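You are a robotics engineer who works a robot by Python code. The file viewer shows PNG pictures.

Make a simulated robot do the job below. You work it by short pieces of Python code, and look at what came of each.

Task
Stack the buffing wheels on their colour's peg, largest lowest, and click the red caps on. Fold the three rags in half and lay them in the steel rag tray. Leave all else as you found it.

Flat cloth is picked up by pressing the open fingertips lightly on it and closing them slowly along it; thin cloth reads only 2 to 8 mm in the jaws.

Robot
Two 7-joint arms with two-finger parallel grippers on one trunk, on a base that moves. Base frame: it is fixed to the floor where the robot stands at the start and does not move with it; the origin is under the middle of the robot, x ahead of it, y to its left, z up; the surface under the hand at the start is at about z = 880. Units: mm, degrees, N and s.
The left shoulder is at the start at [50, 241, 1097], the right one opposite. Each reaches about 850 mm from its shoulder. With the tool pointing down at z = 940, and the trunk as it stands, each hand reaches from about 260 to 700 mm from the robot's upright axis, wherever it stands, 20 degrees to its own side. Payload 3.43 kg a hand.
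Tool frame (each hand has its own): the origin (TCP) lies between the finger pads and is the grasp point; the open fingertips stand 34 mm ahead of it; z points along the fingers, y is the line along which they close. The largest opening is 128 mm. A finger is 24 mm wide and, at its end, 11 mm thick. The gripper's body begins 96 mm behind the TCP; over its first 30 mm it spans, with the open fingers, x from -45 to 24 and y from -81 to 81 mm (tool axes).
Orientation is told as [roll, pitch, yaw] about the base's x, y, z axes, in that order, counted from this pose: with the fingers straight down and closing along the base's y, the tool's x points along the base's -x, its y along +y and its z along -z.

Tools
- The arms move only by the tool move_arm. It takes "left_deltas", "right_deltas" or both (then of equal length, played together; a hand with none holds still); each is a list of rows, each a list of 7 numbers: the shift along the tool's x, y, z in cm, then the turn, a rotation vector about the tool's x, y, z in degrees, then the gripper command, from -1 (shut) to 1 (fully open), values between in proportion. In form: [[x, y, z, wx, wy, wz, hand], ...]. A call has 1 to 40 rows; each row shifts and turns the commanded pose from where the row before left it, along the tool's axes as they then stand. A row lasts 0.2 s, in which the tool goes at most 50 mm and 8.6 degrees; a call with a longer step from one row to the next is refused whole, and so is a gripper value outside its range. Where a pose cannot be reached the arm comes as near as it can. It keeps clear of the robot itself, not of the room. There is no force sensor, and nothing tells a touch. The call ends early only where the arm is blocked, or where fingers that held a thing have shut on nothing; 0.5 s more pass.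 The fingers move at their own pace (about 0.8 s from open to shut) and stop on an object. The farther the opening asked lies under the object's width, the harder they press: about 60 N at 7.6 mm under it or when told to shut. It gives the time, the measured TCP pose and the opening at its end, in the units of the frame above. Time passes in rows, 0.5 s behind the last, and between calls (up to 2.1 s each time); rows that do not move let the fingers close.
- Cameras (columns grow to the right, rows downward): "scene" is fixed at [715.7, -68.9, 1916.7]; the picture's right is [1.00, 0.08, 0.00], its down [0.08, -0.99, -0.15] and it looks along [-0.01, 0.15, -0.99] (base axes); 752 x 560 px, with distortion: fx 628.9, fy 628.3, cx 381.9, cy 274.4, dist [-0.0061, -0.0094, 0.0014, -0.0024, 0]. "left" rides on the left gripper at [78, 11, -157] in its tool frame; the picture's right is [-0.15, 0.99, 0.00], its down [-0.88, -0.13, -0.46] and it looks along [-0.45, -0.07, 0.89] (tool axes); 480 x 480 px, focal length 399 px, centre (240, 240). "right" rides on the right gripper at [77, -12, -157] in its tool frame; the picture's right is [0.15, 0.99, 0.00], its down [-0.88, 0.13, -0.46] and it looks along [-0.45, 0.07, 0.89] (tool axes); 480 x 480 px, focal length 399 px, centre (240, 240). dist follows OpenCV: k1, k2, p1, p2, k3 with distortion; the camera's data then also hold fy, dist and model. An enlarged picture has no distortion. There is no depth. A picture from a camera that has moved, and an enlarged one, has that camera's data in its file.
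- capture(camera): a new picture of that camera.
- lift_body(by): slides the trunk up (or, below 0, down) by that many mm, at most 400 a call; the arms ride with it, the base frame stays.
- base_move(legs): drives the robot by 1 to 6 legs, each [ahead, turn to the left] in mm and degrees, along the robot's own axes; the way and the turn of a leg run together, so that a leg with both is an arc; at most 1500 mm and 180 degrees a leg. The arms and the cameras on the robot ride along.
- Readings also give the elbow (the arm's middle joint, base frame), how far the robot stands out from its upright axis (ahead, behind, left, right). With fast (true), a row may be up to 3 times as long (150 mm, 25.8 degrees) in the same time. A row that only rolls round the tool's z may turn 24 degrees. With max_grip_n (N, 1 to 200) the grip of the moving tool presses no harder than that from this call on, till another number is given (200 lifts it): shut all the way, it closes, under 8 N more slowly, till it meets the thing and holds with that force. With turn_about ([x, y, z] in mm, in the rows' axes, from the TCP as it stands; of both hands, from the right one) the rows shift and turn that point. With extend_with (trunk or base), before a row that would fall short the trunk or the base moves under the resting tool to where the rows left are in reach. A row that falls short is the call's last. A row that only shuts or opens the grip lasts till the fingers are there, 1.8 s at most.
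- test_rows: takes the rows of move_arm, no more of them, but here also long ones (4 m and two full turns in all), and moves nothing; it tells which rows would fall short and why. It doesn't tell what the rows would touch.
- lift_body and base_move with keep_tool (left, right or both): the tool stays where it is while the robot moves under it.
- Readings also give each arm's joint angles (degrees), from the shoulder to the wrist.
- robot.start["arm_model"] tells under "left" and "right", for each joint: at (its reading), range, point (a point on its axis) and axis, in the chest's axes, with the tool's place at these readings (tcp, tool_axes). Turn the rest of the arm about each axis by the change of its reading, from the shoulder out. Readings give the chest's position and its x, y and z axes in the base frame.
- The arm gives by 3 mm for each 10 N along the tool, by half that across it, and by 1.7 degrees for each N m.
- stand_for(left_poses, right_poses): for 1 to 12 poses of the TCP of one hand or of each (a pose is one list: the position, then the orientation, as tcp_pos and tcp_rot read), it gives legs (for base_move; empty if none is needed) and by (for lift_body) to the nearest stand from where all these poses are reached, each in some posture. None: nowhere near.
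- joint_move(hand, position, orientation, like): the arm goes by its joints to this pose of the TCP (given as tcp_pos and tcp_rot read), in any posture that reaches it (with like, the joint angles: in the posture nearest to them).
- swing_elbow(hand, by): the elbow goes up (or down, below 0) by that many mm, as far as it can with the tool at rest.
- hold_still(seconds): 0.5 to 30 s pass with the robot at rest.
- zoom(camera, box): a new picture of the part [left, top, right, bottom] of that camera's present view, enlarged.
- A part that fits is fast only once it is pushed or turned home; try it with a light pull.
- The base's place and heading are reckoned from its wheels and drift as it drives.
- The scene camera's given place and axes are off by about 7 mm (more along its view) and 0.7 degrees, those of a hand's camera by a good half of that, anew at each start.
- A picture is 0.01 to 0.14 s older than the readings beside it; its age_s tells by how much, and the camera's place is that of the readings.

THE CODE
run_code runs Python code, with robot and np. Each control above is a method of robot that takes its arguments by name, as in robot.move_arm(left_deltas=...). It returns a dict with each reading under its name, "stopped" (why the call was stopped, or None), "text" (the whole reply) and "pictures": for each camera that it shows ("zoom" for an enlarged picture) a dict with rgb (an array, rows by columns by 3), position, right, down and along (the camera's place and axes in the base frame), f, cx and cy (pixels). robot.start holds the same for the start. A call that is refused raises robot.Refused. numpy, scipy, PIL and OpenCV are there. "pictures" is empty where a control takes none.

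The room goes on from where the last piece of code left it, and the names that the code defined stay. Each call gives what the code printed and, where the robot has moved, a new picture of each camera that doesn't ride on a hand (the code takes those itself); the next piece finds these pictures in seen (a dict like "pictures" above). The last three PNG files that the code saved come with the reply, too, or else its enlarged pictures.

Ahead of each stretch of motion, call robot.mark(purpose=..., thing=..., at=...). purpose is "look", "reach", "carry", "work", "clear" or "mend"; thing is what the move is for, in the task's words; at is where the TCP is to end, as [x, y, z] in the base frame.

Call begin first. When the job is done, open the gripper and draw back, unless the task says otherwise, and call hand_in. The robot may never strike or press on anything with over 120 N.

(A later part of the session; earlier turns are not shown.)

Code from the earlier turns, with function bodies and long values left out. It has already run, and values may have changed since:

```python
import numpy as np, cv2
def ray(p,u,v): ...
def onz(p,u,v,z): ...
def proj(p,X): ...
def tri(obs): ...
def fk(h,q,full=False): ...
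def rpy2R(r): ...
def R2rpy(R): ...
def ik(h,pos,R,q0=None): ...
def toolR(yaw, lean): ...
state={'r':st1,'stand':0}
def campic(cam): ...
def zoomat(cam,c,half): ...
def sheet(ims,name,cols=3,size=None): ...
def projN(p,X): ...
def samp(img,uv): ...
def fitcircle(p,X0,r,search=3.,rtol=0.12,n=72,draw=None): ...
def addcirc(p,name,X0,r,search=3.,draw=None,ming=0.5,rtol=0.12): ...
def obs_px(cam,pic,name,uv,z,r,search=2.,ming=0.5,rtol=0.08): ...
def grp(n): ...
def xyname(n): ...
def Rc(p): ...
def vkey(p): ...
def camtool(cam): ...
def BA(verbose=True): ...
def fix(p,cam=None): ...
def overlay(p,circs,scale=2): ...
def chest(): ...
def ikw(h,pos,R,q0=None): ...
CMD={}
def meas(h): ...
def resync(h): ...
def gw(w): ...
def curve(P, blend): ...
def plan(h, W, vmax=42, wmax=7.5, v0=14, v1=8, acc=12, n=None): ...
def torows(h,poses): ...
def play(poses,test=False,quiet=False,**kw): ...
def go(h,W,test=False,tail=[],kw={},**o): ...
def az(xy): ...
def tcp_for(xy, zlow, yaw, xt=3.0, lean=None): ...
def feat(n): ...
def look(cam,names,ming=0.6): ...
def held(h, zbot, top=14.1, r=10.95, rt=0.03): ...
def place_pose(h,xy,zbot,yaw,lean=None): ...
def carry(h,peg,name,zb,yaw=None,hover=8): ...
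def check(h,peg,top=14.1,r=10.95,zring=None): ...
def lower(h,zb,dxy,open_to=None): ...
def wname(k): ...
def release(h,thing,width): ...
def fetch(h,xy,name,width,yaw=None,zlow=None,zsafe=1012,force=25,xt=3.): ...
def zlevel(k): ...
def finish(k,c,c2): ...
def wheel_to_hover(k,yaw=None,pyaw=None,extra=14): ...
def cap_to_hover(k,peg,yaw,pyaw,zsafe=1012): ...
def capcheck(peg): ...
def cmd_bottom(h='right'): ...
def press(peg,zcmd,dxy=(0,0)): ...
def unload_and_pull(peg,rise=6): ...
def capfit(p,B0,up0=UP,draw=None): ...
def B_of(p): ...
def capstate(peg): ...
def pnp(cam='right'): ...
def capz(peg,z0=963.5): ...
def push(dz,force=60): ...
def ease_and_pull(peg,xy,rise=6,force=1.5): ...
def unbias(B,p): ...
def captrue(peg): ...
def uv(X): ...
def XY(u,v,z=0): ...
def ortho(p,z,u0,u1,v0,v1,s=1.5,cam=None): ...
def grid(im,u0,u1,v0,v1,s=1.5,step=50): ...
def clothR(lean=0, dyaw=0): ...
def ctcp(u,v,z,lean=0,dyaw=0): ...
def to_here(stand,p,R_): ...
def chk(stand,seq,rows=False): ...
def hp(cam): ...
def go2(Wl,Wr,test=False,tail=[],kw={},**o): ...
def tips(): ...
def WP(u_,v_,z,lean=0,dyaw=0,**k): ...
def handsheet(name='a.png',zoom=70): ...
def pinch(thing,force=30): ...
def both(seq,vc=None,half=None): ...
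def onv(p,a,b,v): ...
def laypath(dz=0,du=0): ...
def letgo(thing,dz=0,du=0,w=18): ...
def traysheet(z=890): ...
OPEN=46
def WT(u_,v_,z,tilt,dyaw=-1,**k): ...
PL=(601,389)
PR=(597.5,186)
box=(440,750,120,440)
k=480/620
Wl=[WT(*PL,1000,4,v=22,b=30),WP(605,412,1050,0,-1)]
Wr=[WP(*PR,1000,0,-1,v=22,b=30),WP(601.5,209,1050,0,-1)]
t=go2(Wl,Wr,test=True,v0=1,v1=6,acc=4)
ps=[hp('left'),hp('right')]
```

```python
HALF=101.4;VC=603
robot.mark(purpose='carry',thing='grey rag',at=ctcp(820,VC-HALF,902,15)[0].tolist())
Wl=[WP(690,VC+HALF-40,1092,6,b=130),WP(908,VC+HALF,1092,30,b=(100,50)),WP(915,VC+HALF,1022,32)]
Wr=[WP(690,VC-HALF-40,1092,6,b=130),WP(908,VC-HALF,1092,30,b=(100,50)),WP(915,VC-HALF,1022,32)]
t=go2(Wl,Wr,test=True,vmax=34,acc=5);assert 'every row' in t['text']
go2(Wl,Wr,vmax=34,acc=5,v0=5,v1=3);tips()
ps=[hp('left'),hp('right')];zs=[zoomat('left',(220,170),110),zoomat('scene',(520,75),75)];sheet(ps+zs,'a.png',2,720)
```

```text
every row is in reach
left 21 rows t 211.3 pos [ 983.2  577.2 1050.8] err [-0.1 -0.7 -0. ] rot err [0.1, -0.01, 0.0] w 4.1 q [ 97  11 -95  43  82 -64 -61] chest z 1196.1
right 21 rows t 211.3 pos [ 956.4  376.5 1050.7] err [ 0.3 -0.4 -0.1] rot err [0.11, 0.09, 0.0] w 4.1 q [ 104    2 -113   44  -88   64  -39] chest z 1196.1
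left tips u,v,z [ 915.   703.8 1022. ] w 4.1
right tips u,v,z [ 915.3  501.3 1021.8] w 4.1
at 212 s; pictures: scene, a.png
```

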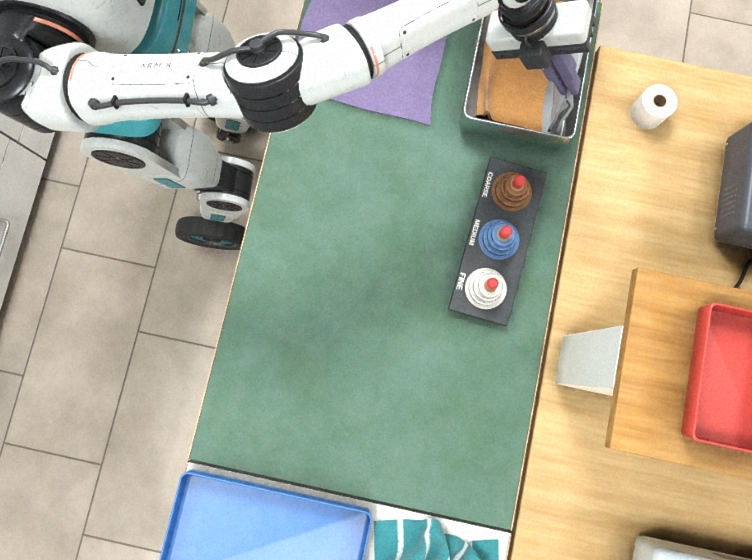

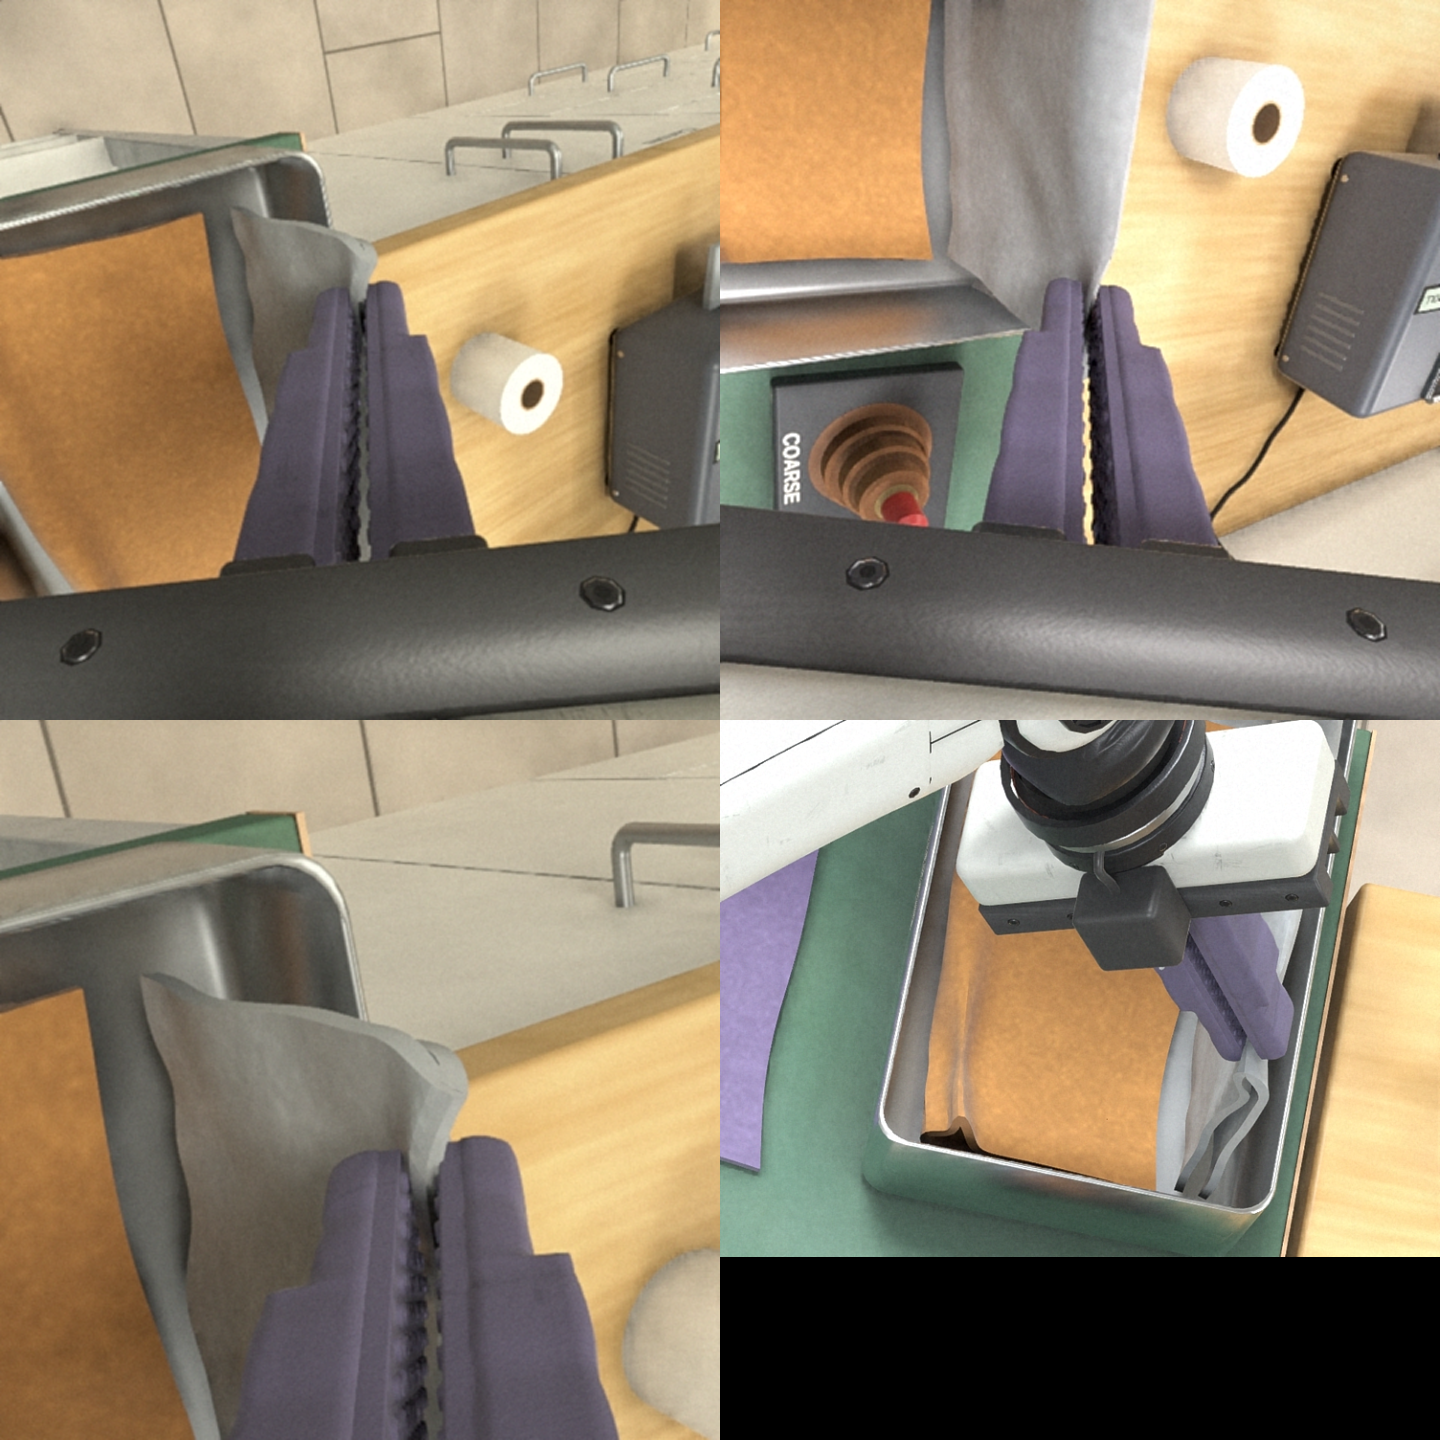

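```python
def ontray(p,a,b):
    return [np.r_[uv(onz(fix(p),a/1.5,b/1.5,z)),z] for z in(890,900,910)]
X,e=tri([(fix(ps[1]),228/1.5,255/1.5),(fix(zs[1]),(1179-720)*752/720,(1190-720)*752/720)]);print(uv(X),X[2],e)
print(ontray(ps[1],228,255));print(ontray(ps[0],231,207));print(ontray(ps[1],224,60))
```

```text
[915.7 478.8] 895.8585395791089 [np.float64(0.9346950405846876), np.float64(0.9346950405848297)]
[array([917.1, 476.5, 890. ]), array([913.1, 480.2, 900. ]), array([909.1, 483.8, 910. ])]
[array([922.2, 725.4, 890. ]), array([919. , 727.4, 900. ]), array([915.7, 729.3, 910. ])]
[array([911.2, 567.5, 890. ]), array([907.4, 567.9, 900. ]), array([903.6, 568.3, 910. ])]
at 212 s; pictures: none, as the robot has not moved
```

```python
Wl,Wr=both([(929,1009,34,dict(b=5,v=8)),(901,1000,30,dict(b=10,v=14)),(868,981,24,dict(b=15,v=16)),(837,943,19,dict(b=20,v=16)),(816,905,15,dict(v=14))])
t=go2(Wl,Wr,test=True,vmax=20,acc=5);assert 'every row' in t['text']
go2(Wl,Wr,vmax=20,acc=5,v0=4,v1=3);tips()
ps=[hp('left'),hp('right')];zs=[zoomat('left',(310,190),130),zoomat('scene',(520,75),75)];sheet(ps+zs,'a.png',2,720)
```

```text
every row is in reach
left 14 rows t 215.7 pos [894.3 589.8 938.2] err [-0.  -0.1  0.4] rot err [-0.23, -0.17, -0.2] w 4.0 q [ 90  18 -97  58  85 -72 -55] chest z 1196.6
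right 14 rows t 215.7 pos [867.7 389.1 938.4] err [0.6 0.2 0.6] rot err [0.1, -0.01, -0.0] w 4.1 q [  98    7 -113   57  -84   68  -34] chest z 1196.6
left tips u,v,z [816.1 704.2 905.4] w 4.0
right tips u,v,z [816.5 501.9 905.6] w 4.1
at 216 s; pictures: scene, a.png
```

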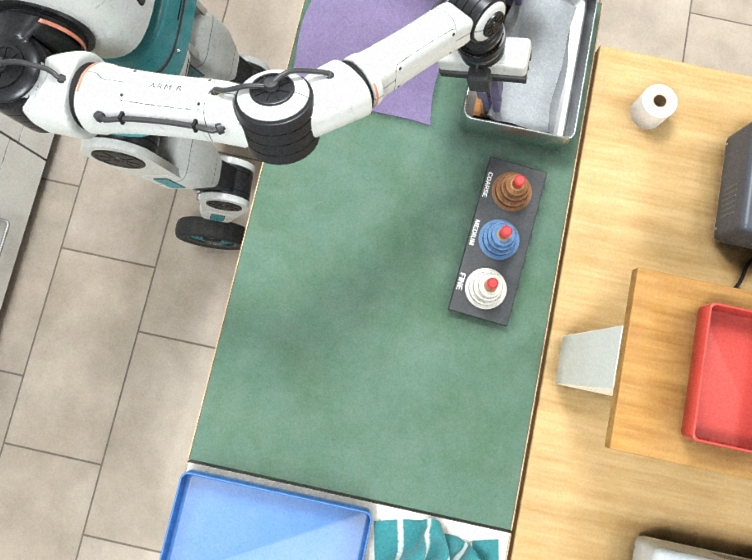

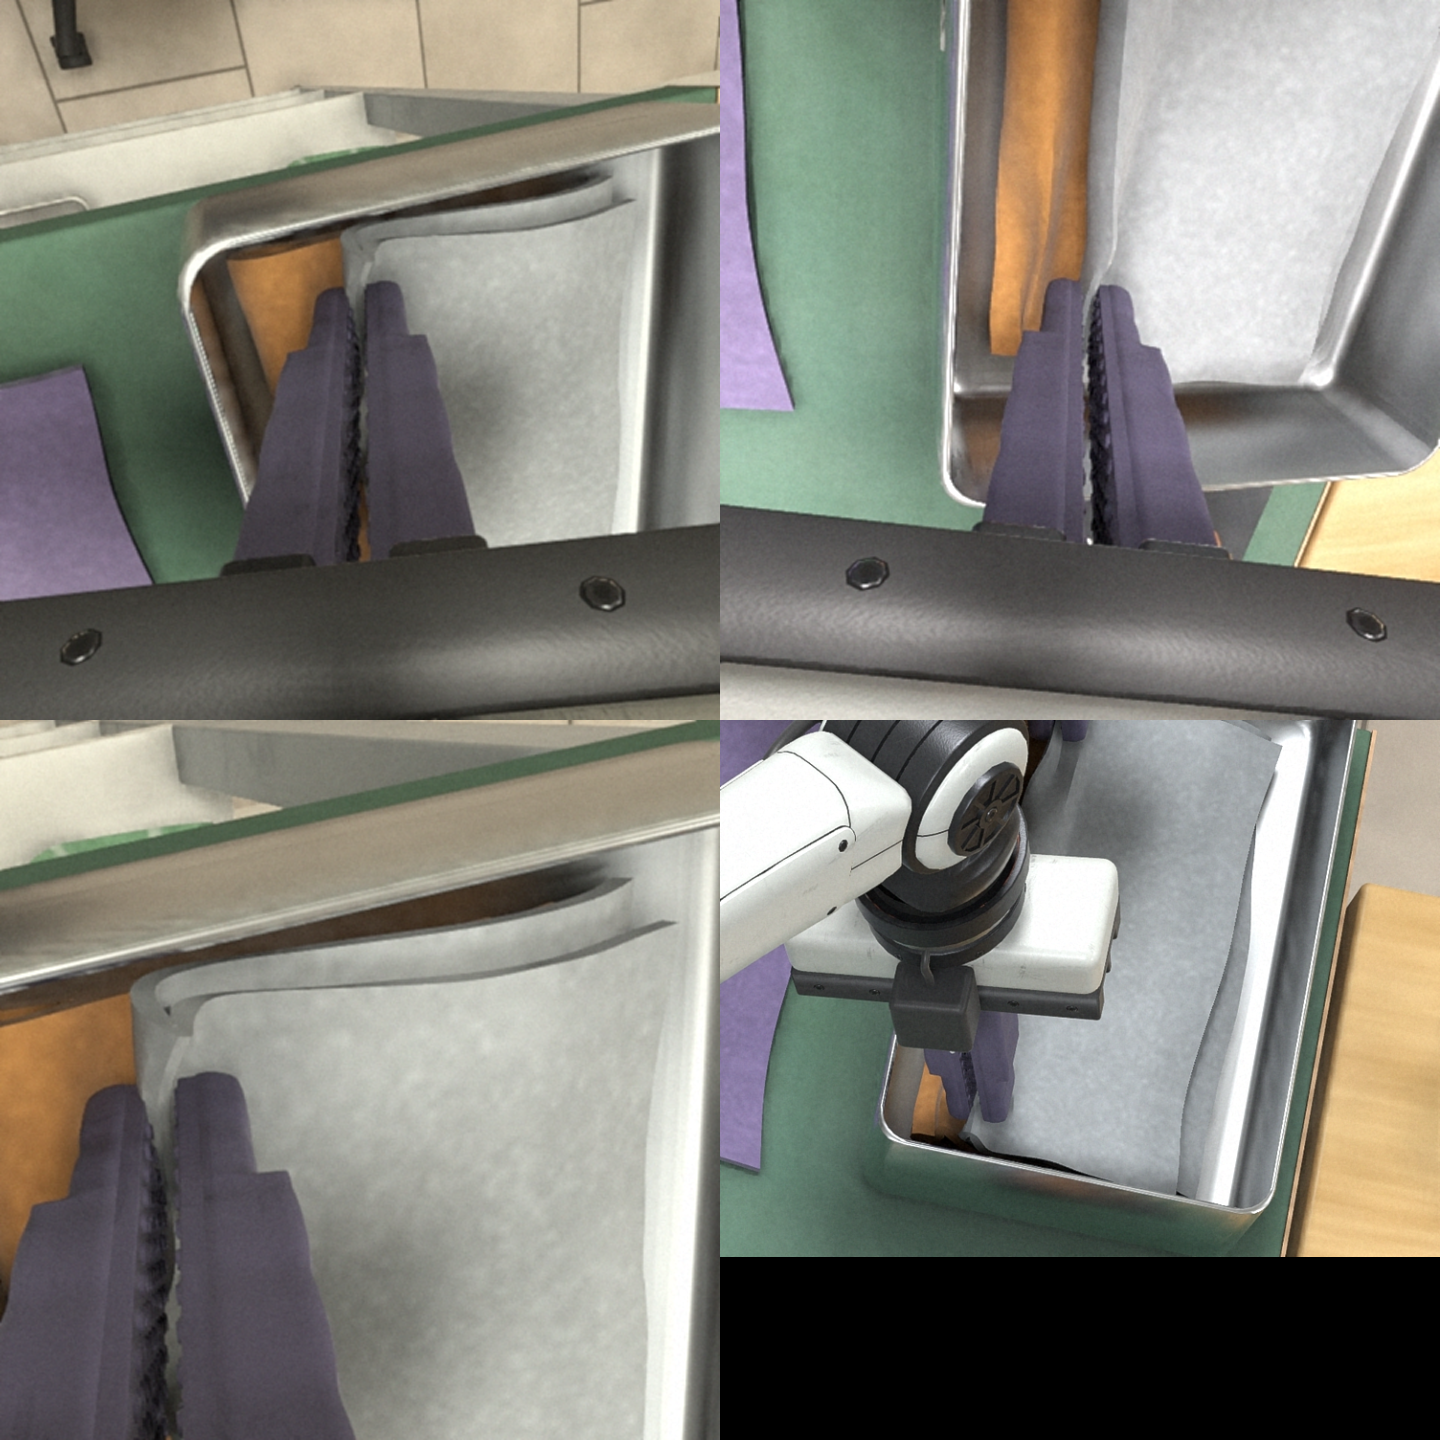

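```python
def letgo(thing,dz=0,du=0,w=18,end=(790,1000,10)):
    robot.mark(purpose='clear',thing=thing,at=ctcp(end[0],VC-HALF,end[1],end[2])[0].tolist())
    play({h:[dict(CMD[h],g=gw(w))] for h in('left','right')},quiet=True)
    Wl,Wr=both([(812+du,901+dz,11,dict(b=5,v=7)),(806+du,925+dz,11,dict(b=10,v=14)),(*end,{})])
    t=go2(Wl,Wr,test=True,vmax=30,acc=8);assert 'every row' in t['text']
    go2(Wl,Wr,vmax=30,acc=8,v0=4,v1=10);tips()
letgo('grey rag',dz=11,du=-4);ps=traysheet(898)
```

```text
every row is in reach
left 8 rows t 218.3 pos [ 871.2  592.3 1034.2] err [-0.2 -0.7  0.7] rot err [0.09, -0.11, -0.2] w 18.0 q [100  18 -95  57  93 -85 -57] chest z 1196.6
right 8 rows t 218.3 pos [ 844.   391.6 1033.5] err [-0.2 -0.4  0. ] rot err [-0.13, -0.18, 0.1] w 18.2 q [ 107    8 -109   57  -75   80  -37] chest z 1196.6
left tips u,v,z [ 789.9  703.7 1000.7] w 18.0
right tips u,v,z [ 789.9  501.1 1000. ] w 18.2
at 218 s; pictures: scene, b.png, a.png
```

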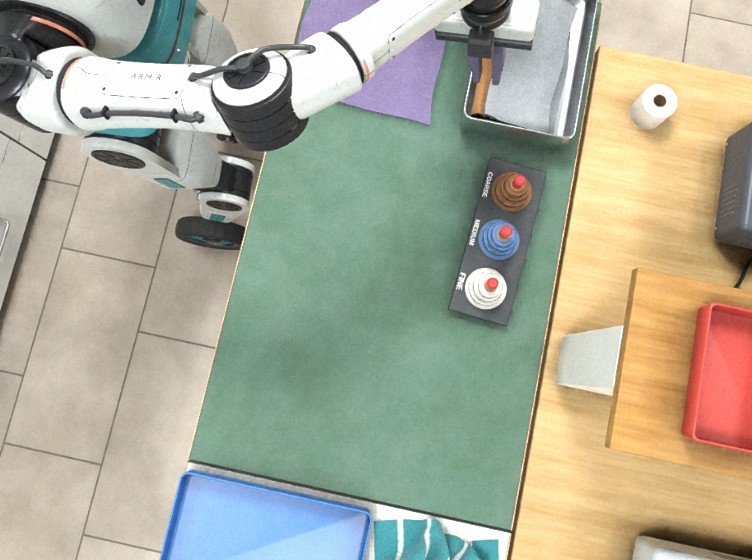

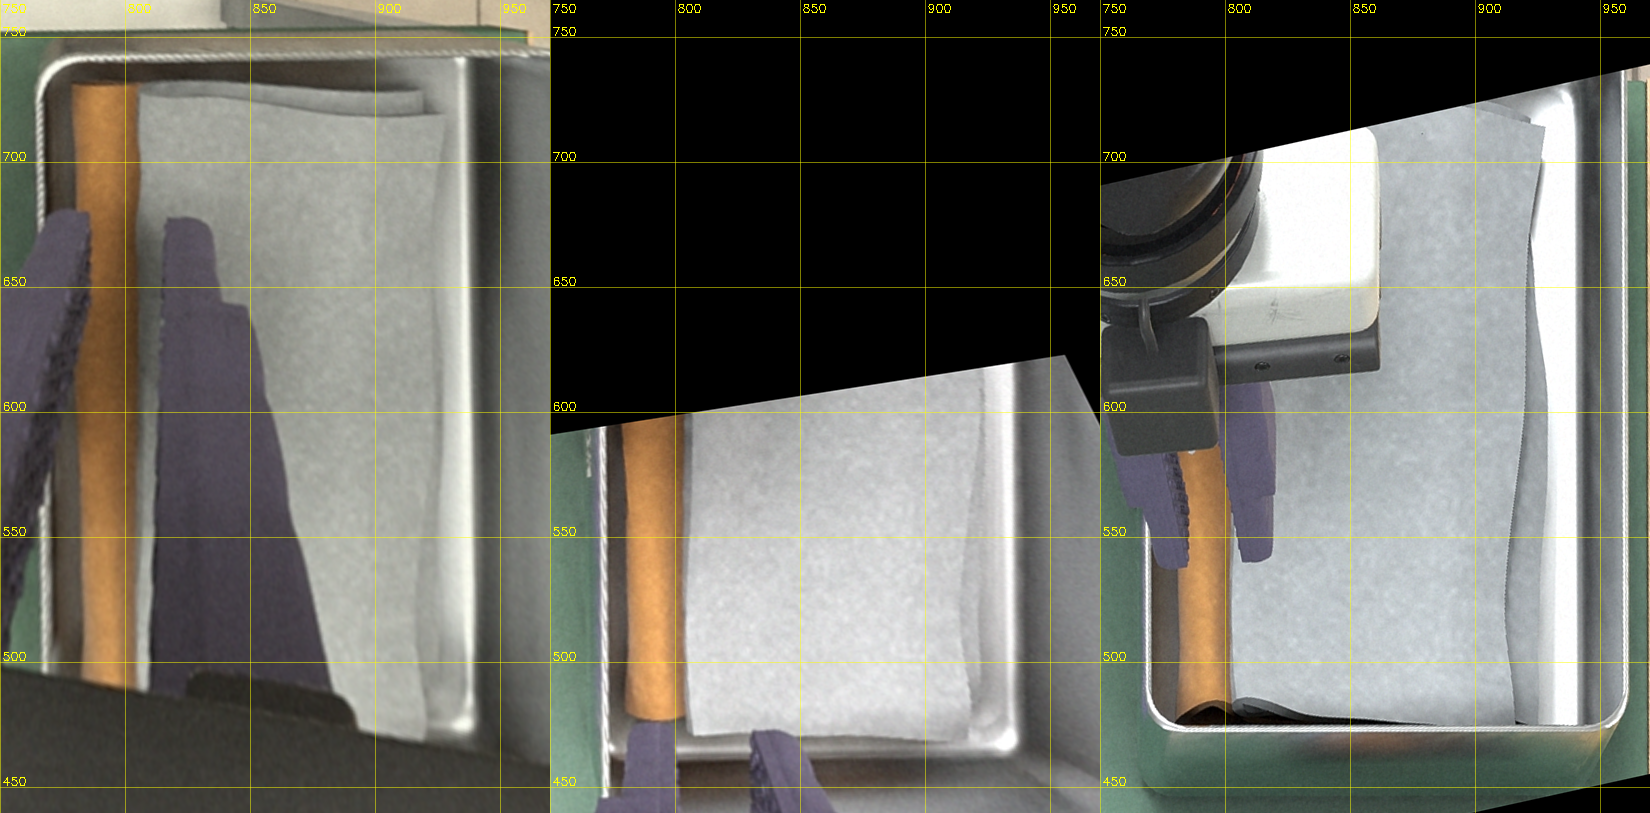

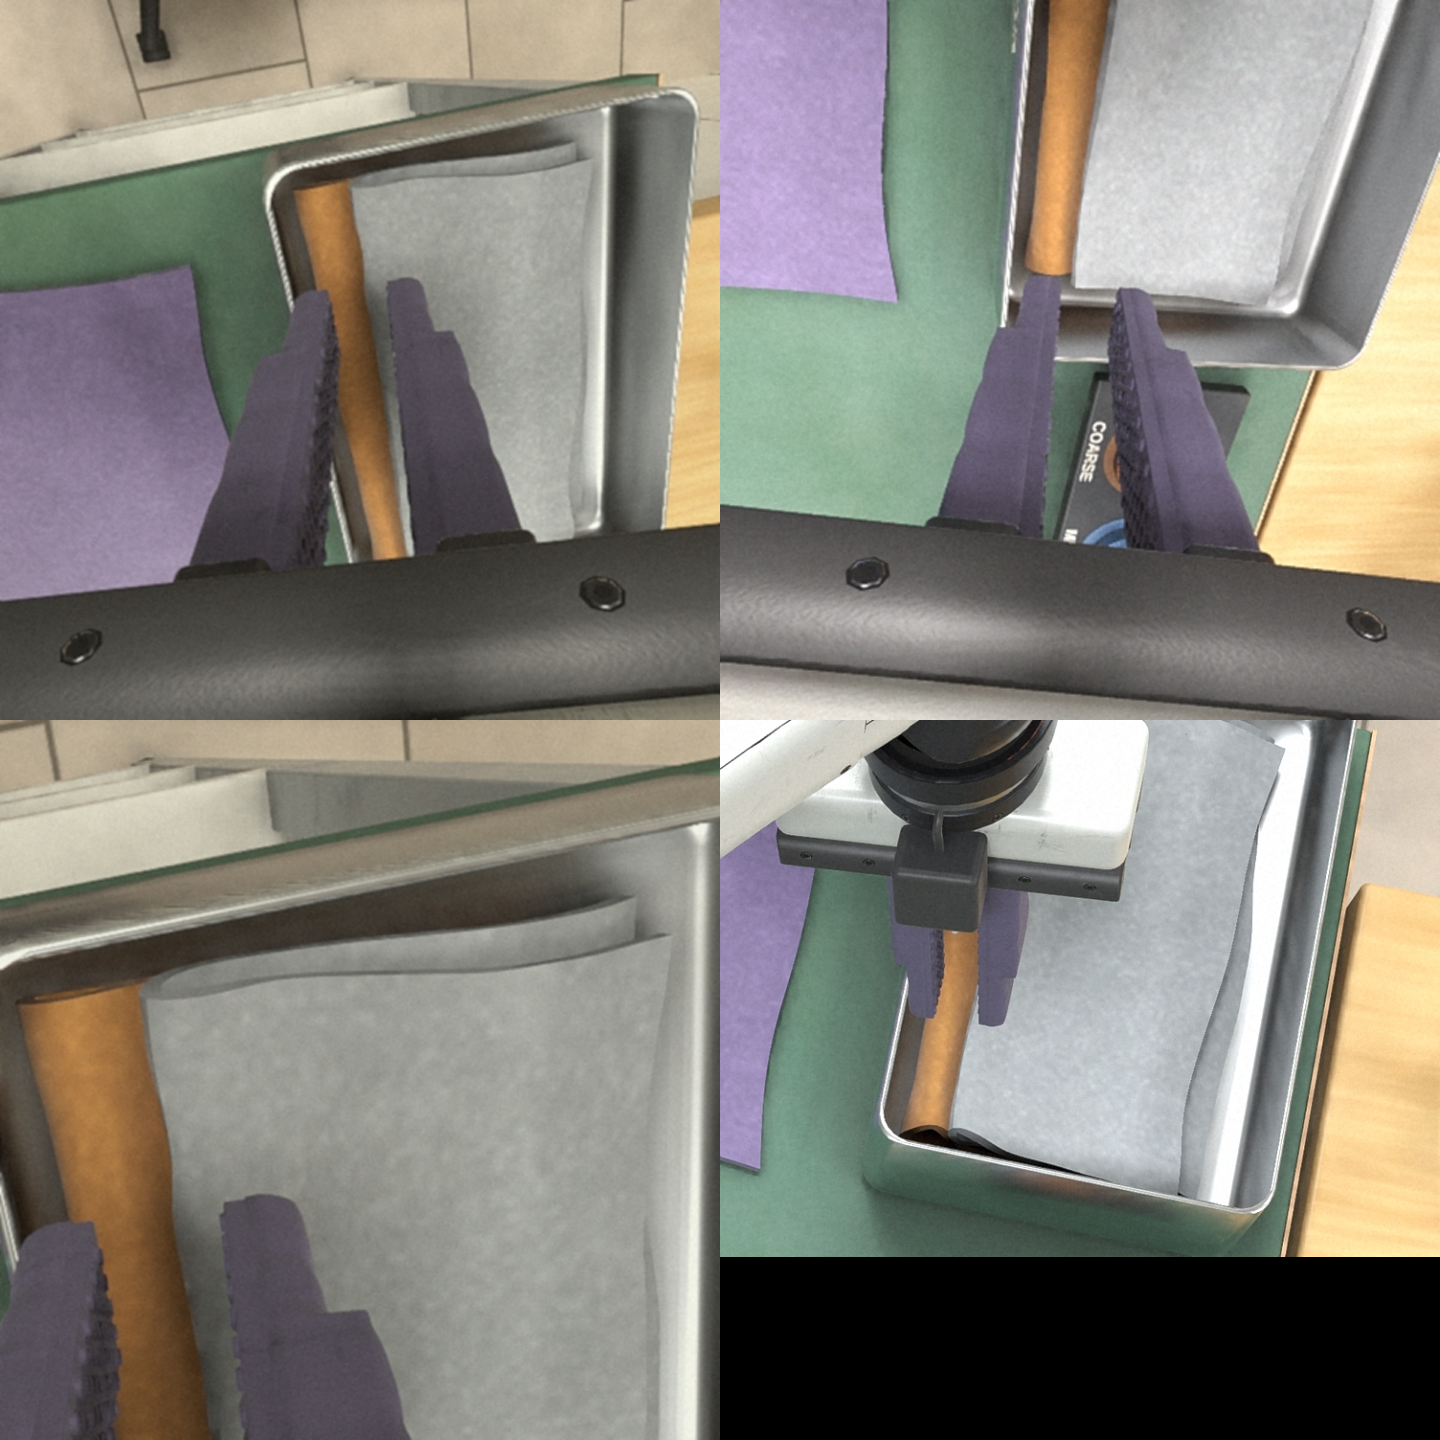

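```python
PL,PR=(596,682),(592.5,481)
Wl=[WP(*PL,1000,0,-1,b=(110,75),g=gw(OPEN)),WP(*PL,898,0,-1,b=8),WP(*PL,882.5,0,-1,v=7)]
Wr=[WP(*PR,1000,0,-1,b=(110,75),g=gw(OPEN)),WP(*PR,898,0,-1,b=8),WP(*PR,882.2,0,-1,v=7)]
t=go2(Wl,Wr,test=True);assert 'every row' in t['text']
robot.mark(purpose='reach',thing='purple rag',at=ctcp(*PR,883)[0].tolist())
go2(Wl,Wr,v0=10,v1=2.5,acc=8);tips()
lag=[meas(h)[0][2]-CMD[h]['p'][2] for h in('left','right')];print(lag);assert all(.8<x<3.2 for x in lag)
robot.mark(purpose='work',thing='purple rag',at=CMD['right']['p'].tolist())
try: play({h:[dict(CMD[h],g=-1)] for h in('left','right')},max_grip_n=7.9)
except RuntimeError: pass
tips();ps=handsheet(zoom=100);box=(440,750,420,740)
sheet([grid(ortho(x,884,*box,s=2.5),*box,s=2.5) for x in ps],'b.png',2)
```

```text
every row is in reach
left 13 rows t 221.4 pos [682.3 595.7 918.4] err [ 0.3 -0.3  1.9] rot err [-0.14, -0.28, 0.2] w 46.1 q [  92   35 -101  104   89  -80  -28] chest z 1197.2
right 13 rows t 221.4 pos [651.5 397.1 917.8] err [-0.1 -0.2  1.6] rot err [-0.2, 0.03, 0.1] w 46.1 q [ 104   21 -115  103  -81   68   -6] chest z 1197.2
left tips u,v,z [596.5 681.7 884.4] w 46.1
right tips u,v,z [592.4 480.7 883.8] w 46.1
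[np.float64(1.8999999999999773), np.float64(1.599999999999909)]
left 1 rows t 225.5 pos [682.7 595.3 918.6] err [ 0.7 -0.7  2.1] rot err [-0.14, -0.28, 0.0] w 5.6 q [  92   35 -100  104   89  -80  -28] chest z 1197.0
right 1 rows t 225.5 pos [651.6 397.5 918. ] err [-0.   0.2  1.8] rot err [0.24, 0.27, 0.0] w 5.0 q [ 104   21 -114  103  -80   68   -6] chest z 1197.0
left tips u,v,z [597.  681.3 884.6] w 5.6
right tips u,v,z [592.3 481.3 884. ] w 5.0
at 226 s; pictures: scene, a.png, b.png
```

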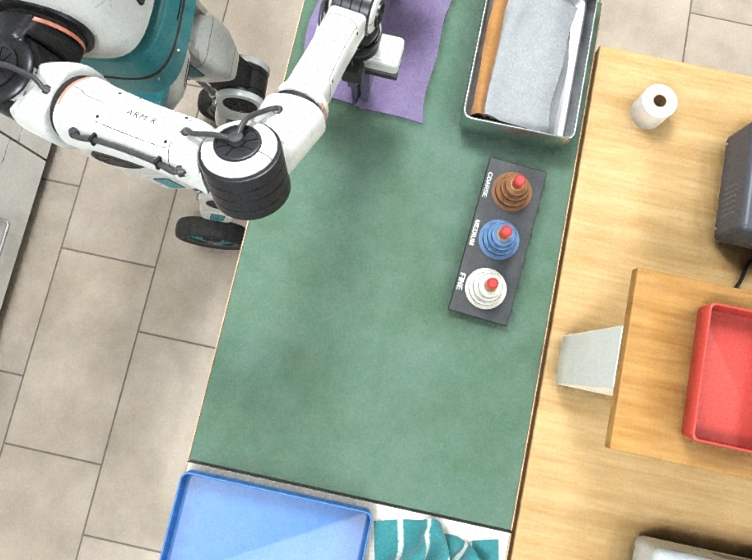

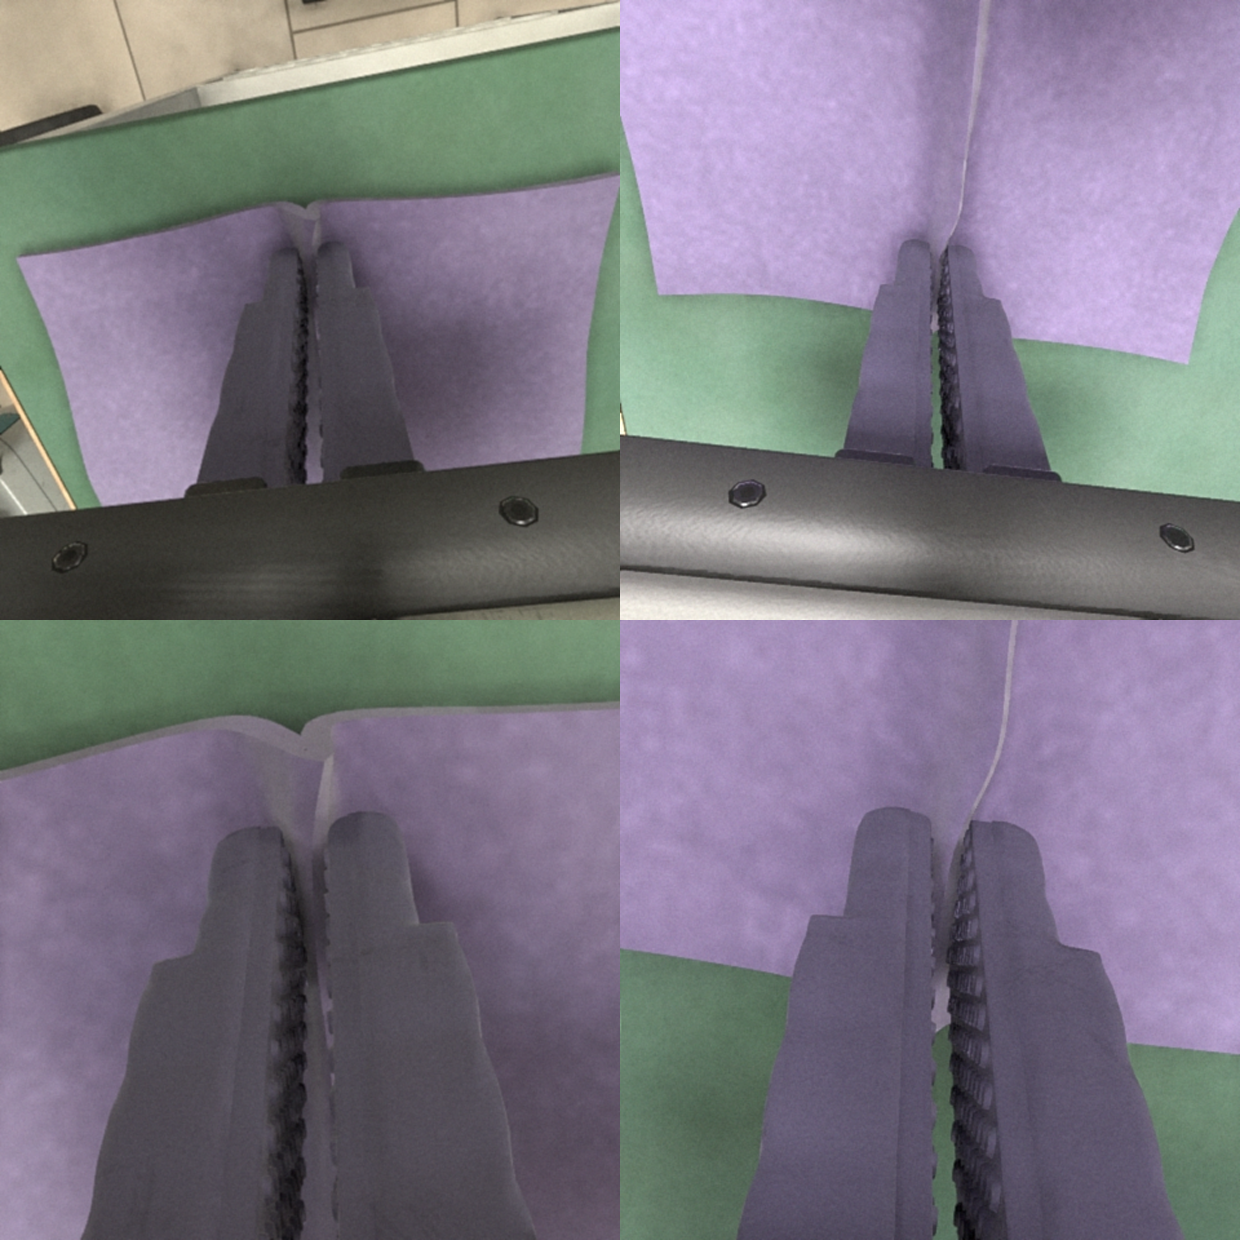

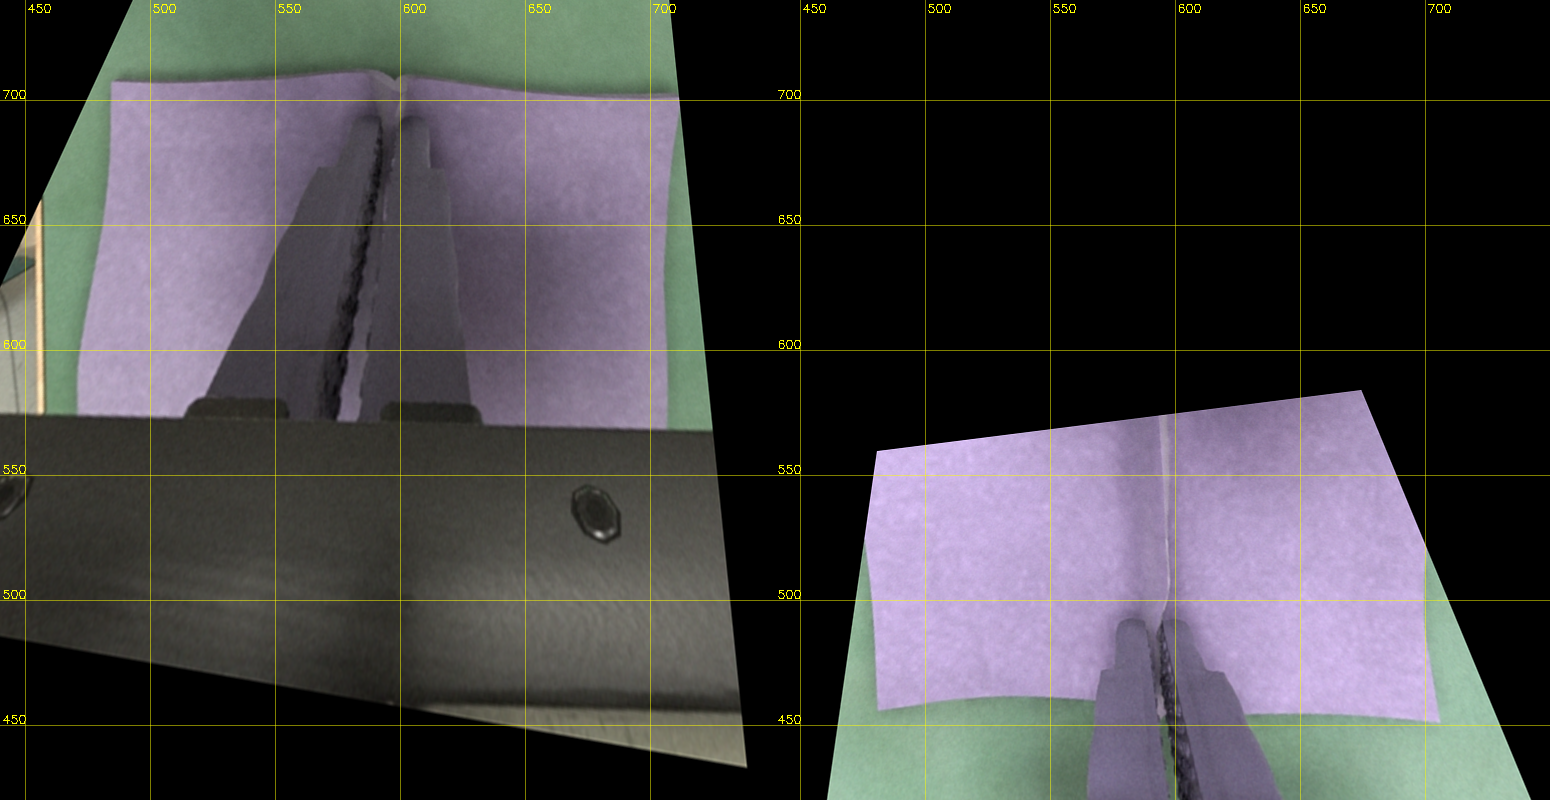

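```python
HALF=100.4;VC=602
robot.mark(purpose='work',thing='purple rag',at=ctcp(*PR,1060)[0].tolist())
go2([WP(*PL,1020,0,-1,v=22,b=25),WP(PL[0]+12,PL[1]+2,1065,0,-1)],[WP(*PR,1020,0,-1,v=22,b=25),WP(PR[0]+12,PR[1]+2,1065,0,-1)],v0=1,v1=8,acc=4,vmax=24,kw=dict(max_grip_n=30));tips()
pa=[hp('left'),hp('right')];sheet(pa+[zoomat('left',(240,180),90)],'b.png',3,500)
assert all(3<state['r'][h+'_grip_width']<9 for h in('left','right'))
robot.mark(purpose='carry',thing='purple rag',at=ctcp(820,VC-HALF,914,15)[0].tolist())
Wl,Wr=both([(665,1093,4,dict(b=50)),(908,1093,30,dict(b=(100,45))),(915,1034,32,{})])
t=go2(Wl,Wr,test=True,vmax=32,acc=5);assert 'every row' in t['text']
go2(Wl,Wr,vmax=32,acc=5,v0=5,v1=3);tips()
ps=[hp('left'),hp('right')];zs=[zoomat('left',(220,170),110),zoomat('scene',(520,75),75)];sheet(ps+zs,'a.png',2,720)
```

```text
left 12 rows t 228.4 pos [ 695.   595.9 1099.2] err [ 0.8 -0.5  0.2] rot err [0.03, 0.2, -0.1] w 4.1 q [109  32 -90  95 107 -98 -34] chest z 1197.3
right 12 rows t 228.4 pos [ 663.8  397.7 1099.9] err [0.  0.  0.9] rot err [-0.08, 0.11, -0.0] w 4.5 q [ 120   22 -103   95  -62   87  -14] chest z 1197.3
left tips u,v,z [ 608.8  683.6 1065.2] w 4.1
right tips u,v,z [ 604.5  483.  1065.9] w 4.5
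every row is in reach
left 16 rows t 232.4 pos [ 983.4  575.1 1062.7] err [ 0.4 -0.8 -0.1] rot err [0.0, 0.0, -0.0] w 4.0 q [ 98  10 -93  42  82 -66 -61] chest z 1197.0
right 16 rows t 232.4 pos [ 956.7  377.1 1062.5] err [ 0.6  0.2 -0.3] rot err [0.21, 0.07, 0.0] w 4.1 q [ 105    2 -111   44  -89   65  -40] chest z 1197.0
left tips u,v,z [ 915.5  701.7 1033.9] w 4.0
right tips u,v,z [ 915.5  502.  1033.6] w 4.1
at 233 s; pictures: scene, b.png, a.png
```

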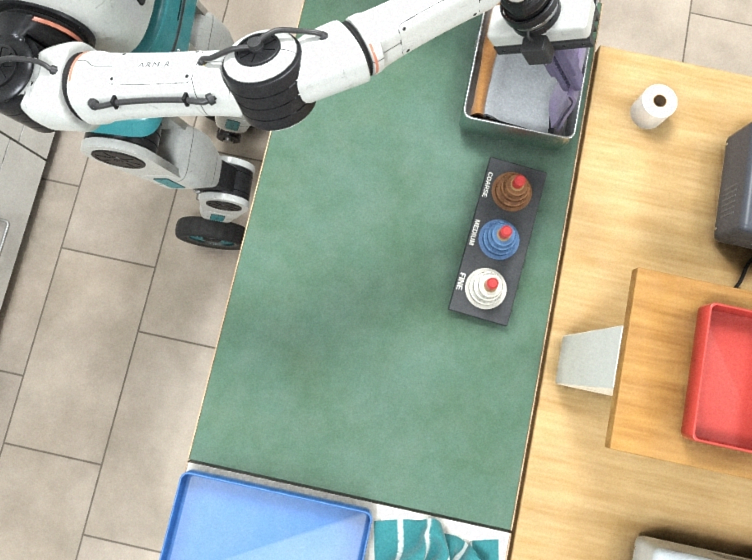

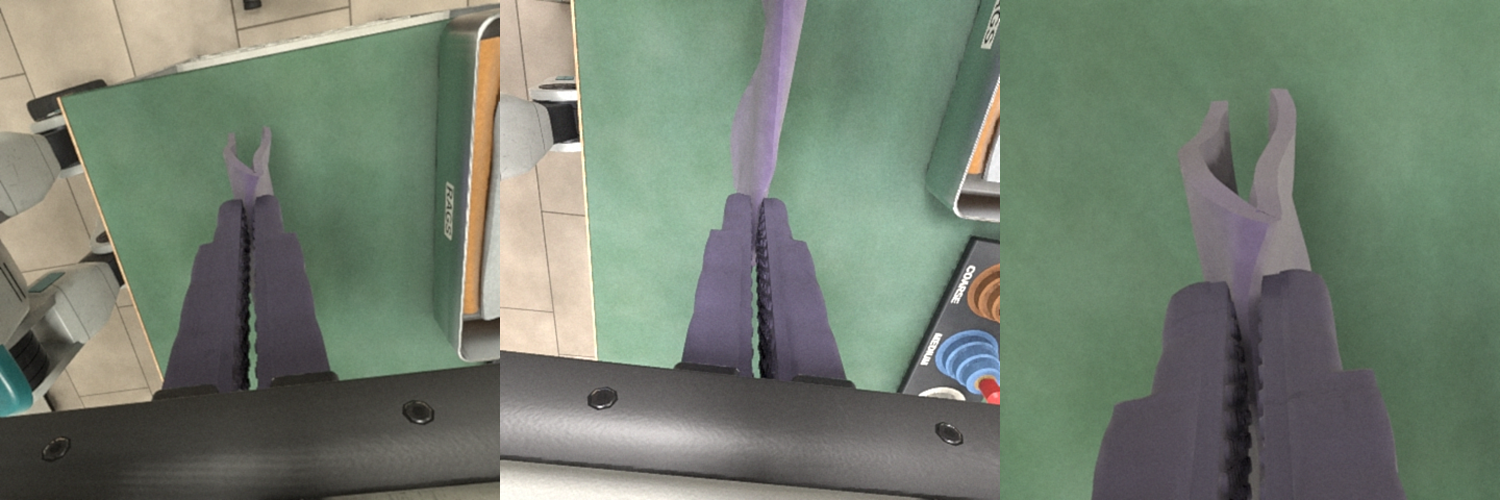

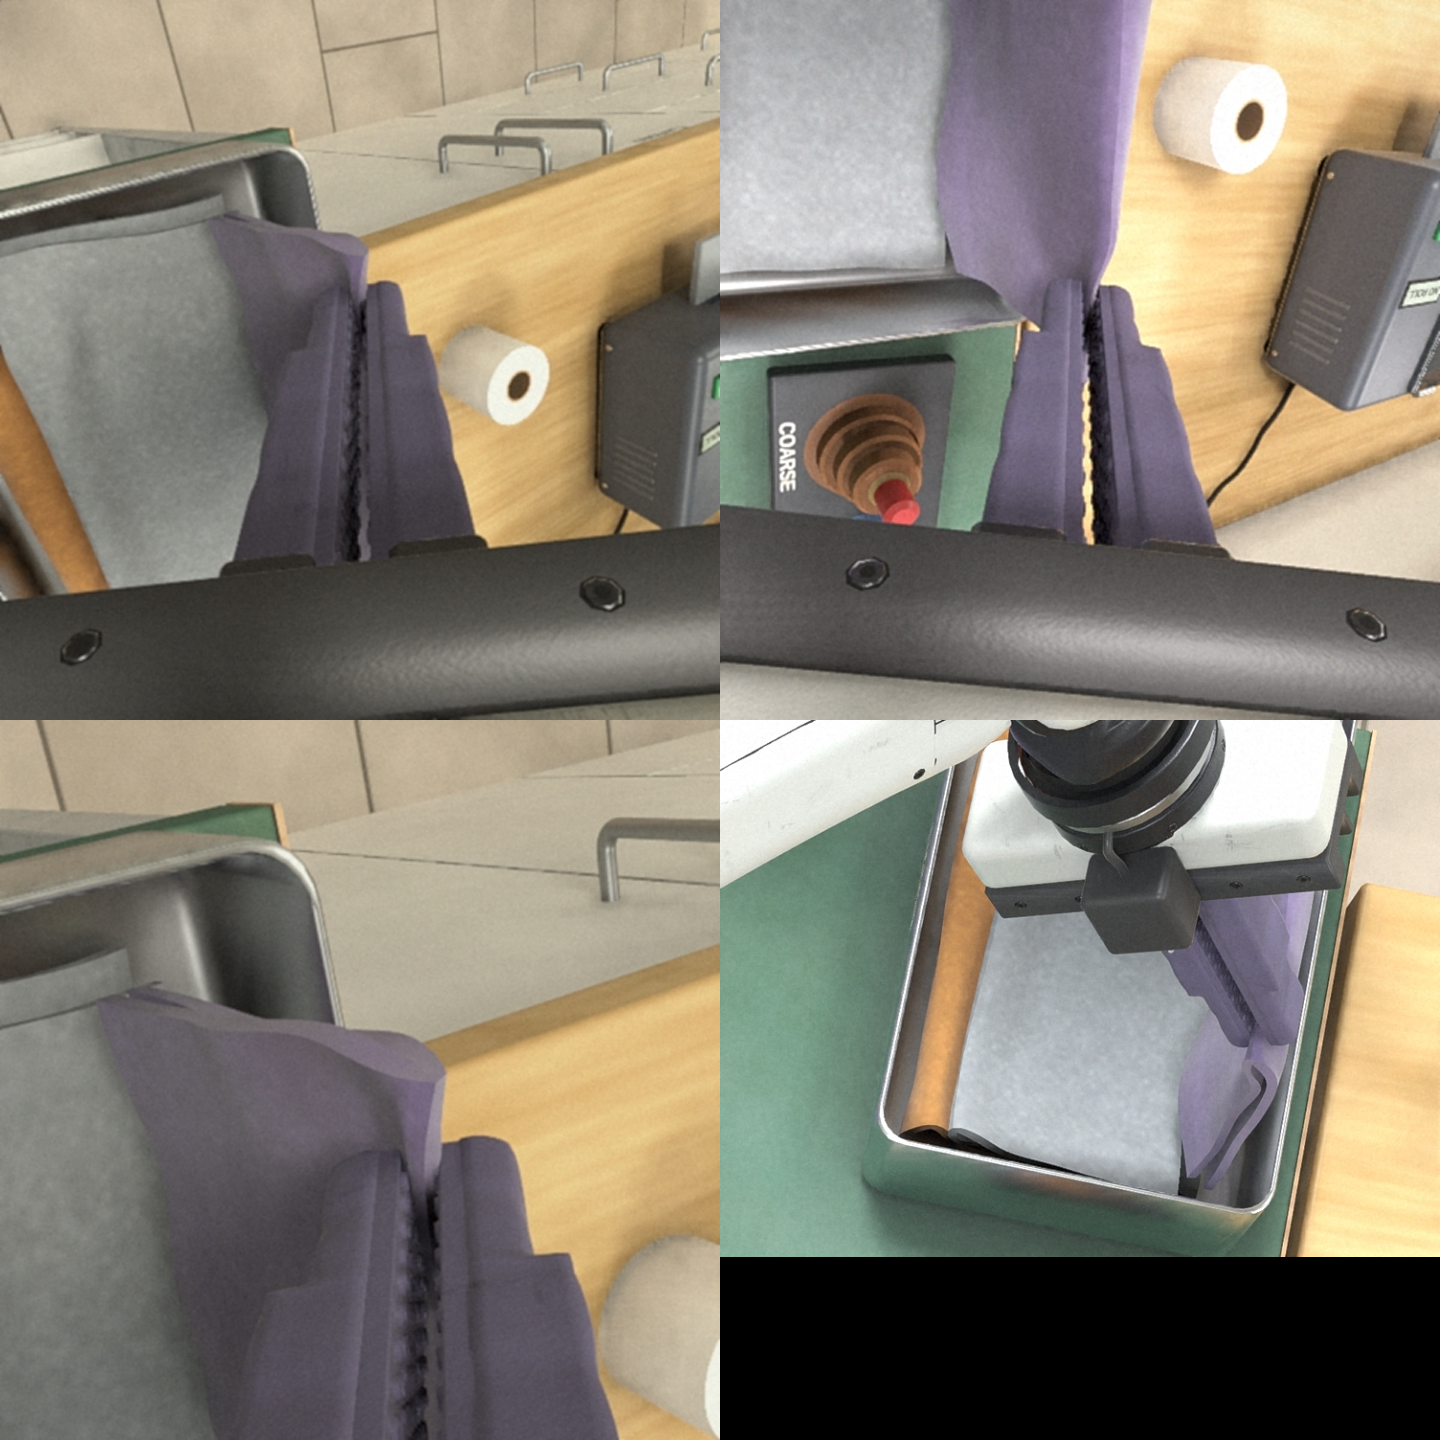

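```python
Wl,Wr=both([(927,1021,34,dict(b=5,v=8)),(899,1012,30,dict(b=10,v=14)),(866,993,24,dict(b=15,v=16)),(835,955,19,dict(b=20,v=16)),(812,917,15,dict(v=14))])
t=go2(Wl,Wr,test=True,vmax=20,acc=5);assert 'every row' in t['text']
go2(Wl,Wr,vmax=20,acc=5,v0=4,v1=3);tips()
ps=[hp('left'),hp('right')];zs=[zoomat('left',(310,190),130),zoomat('scene',(520,75),75)];sheet(ps+zs,'a.png',2,720)
```

```text
every row is in reach
left 14 rows t 236.7 pos [890.3 587.8 949.7] err [ 0.2 -0.6 -0.1] rot err [-0.21, -0.07, -0.1] w 4.0 q [ 91  18 -96  59  85 -73 -54] chest z 1197.0
right 14 rows t 236.7 pos [863.9 389.6 950.1] err [0.7 0.1 0.3] rot err [-0.22, -0.17, 0.1] w 4.1 q [  99    7 -113   59  -84   68  -33] chest z 1197.0
left tips u,v,z [812.4 701.7 916.9] w 4.0
right tips u,v,z [812.8 501.7 917.3] w 4.1
at 237 s; pictures: scene, a.png
```

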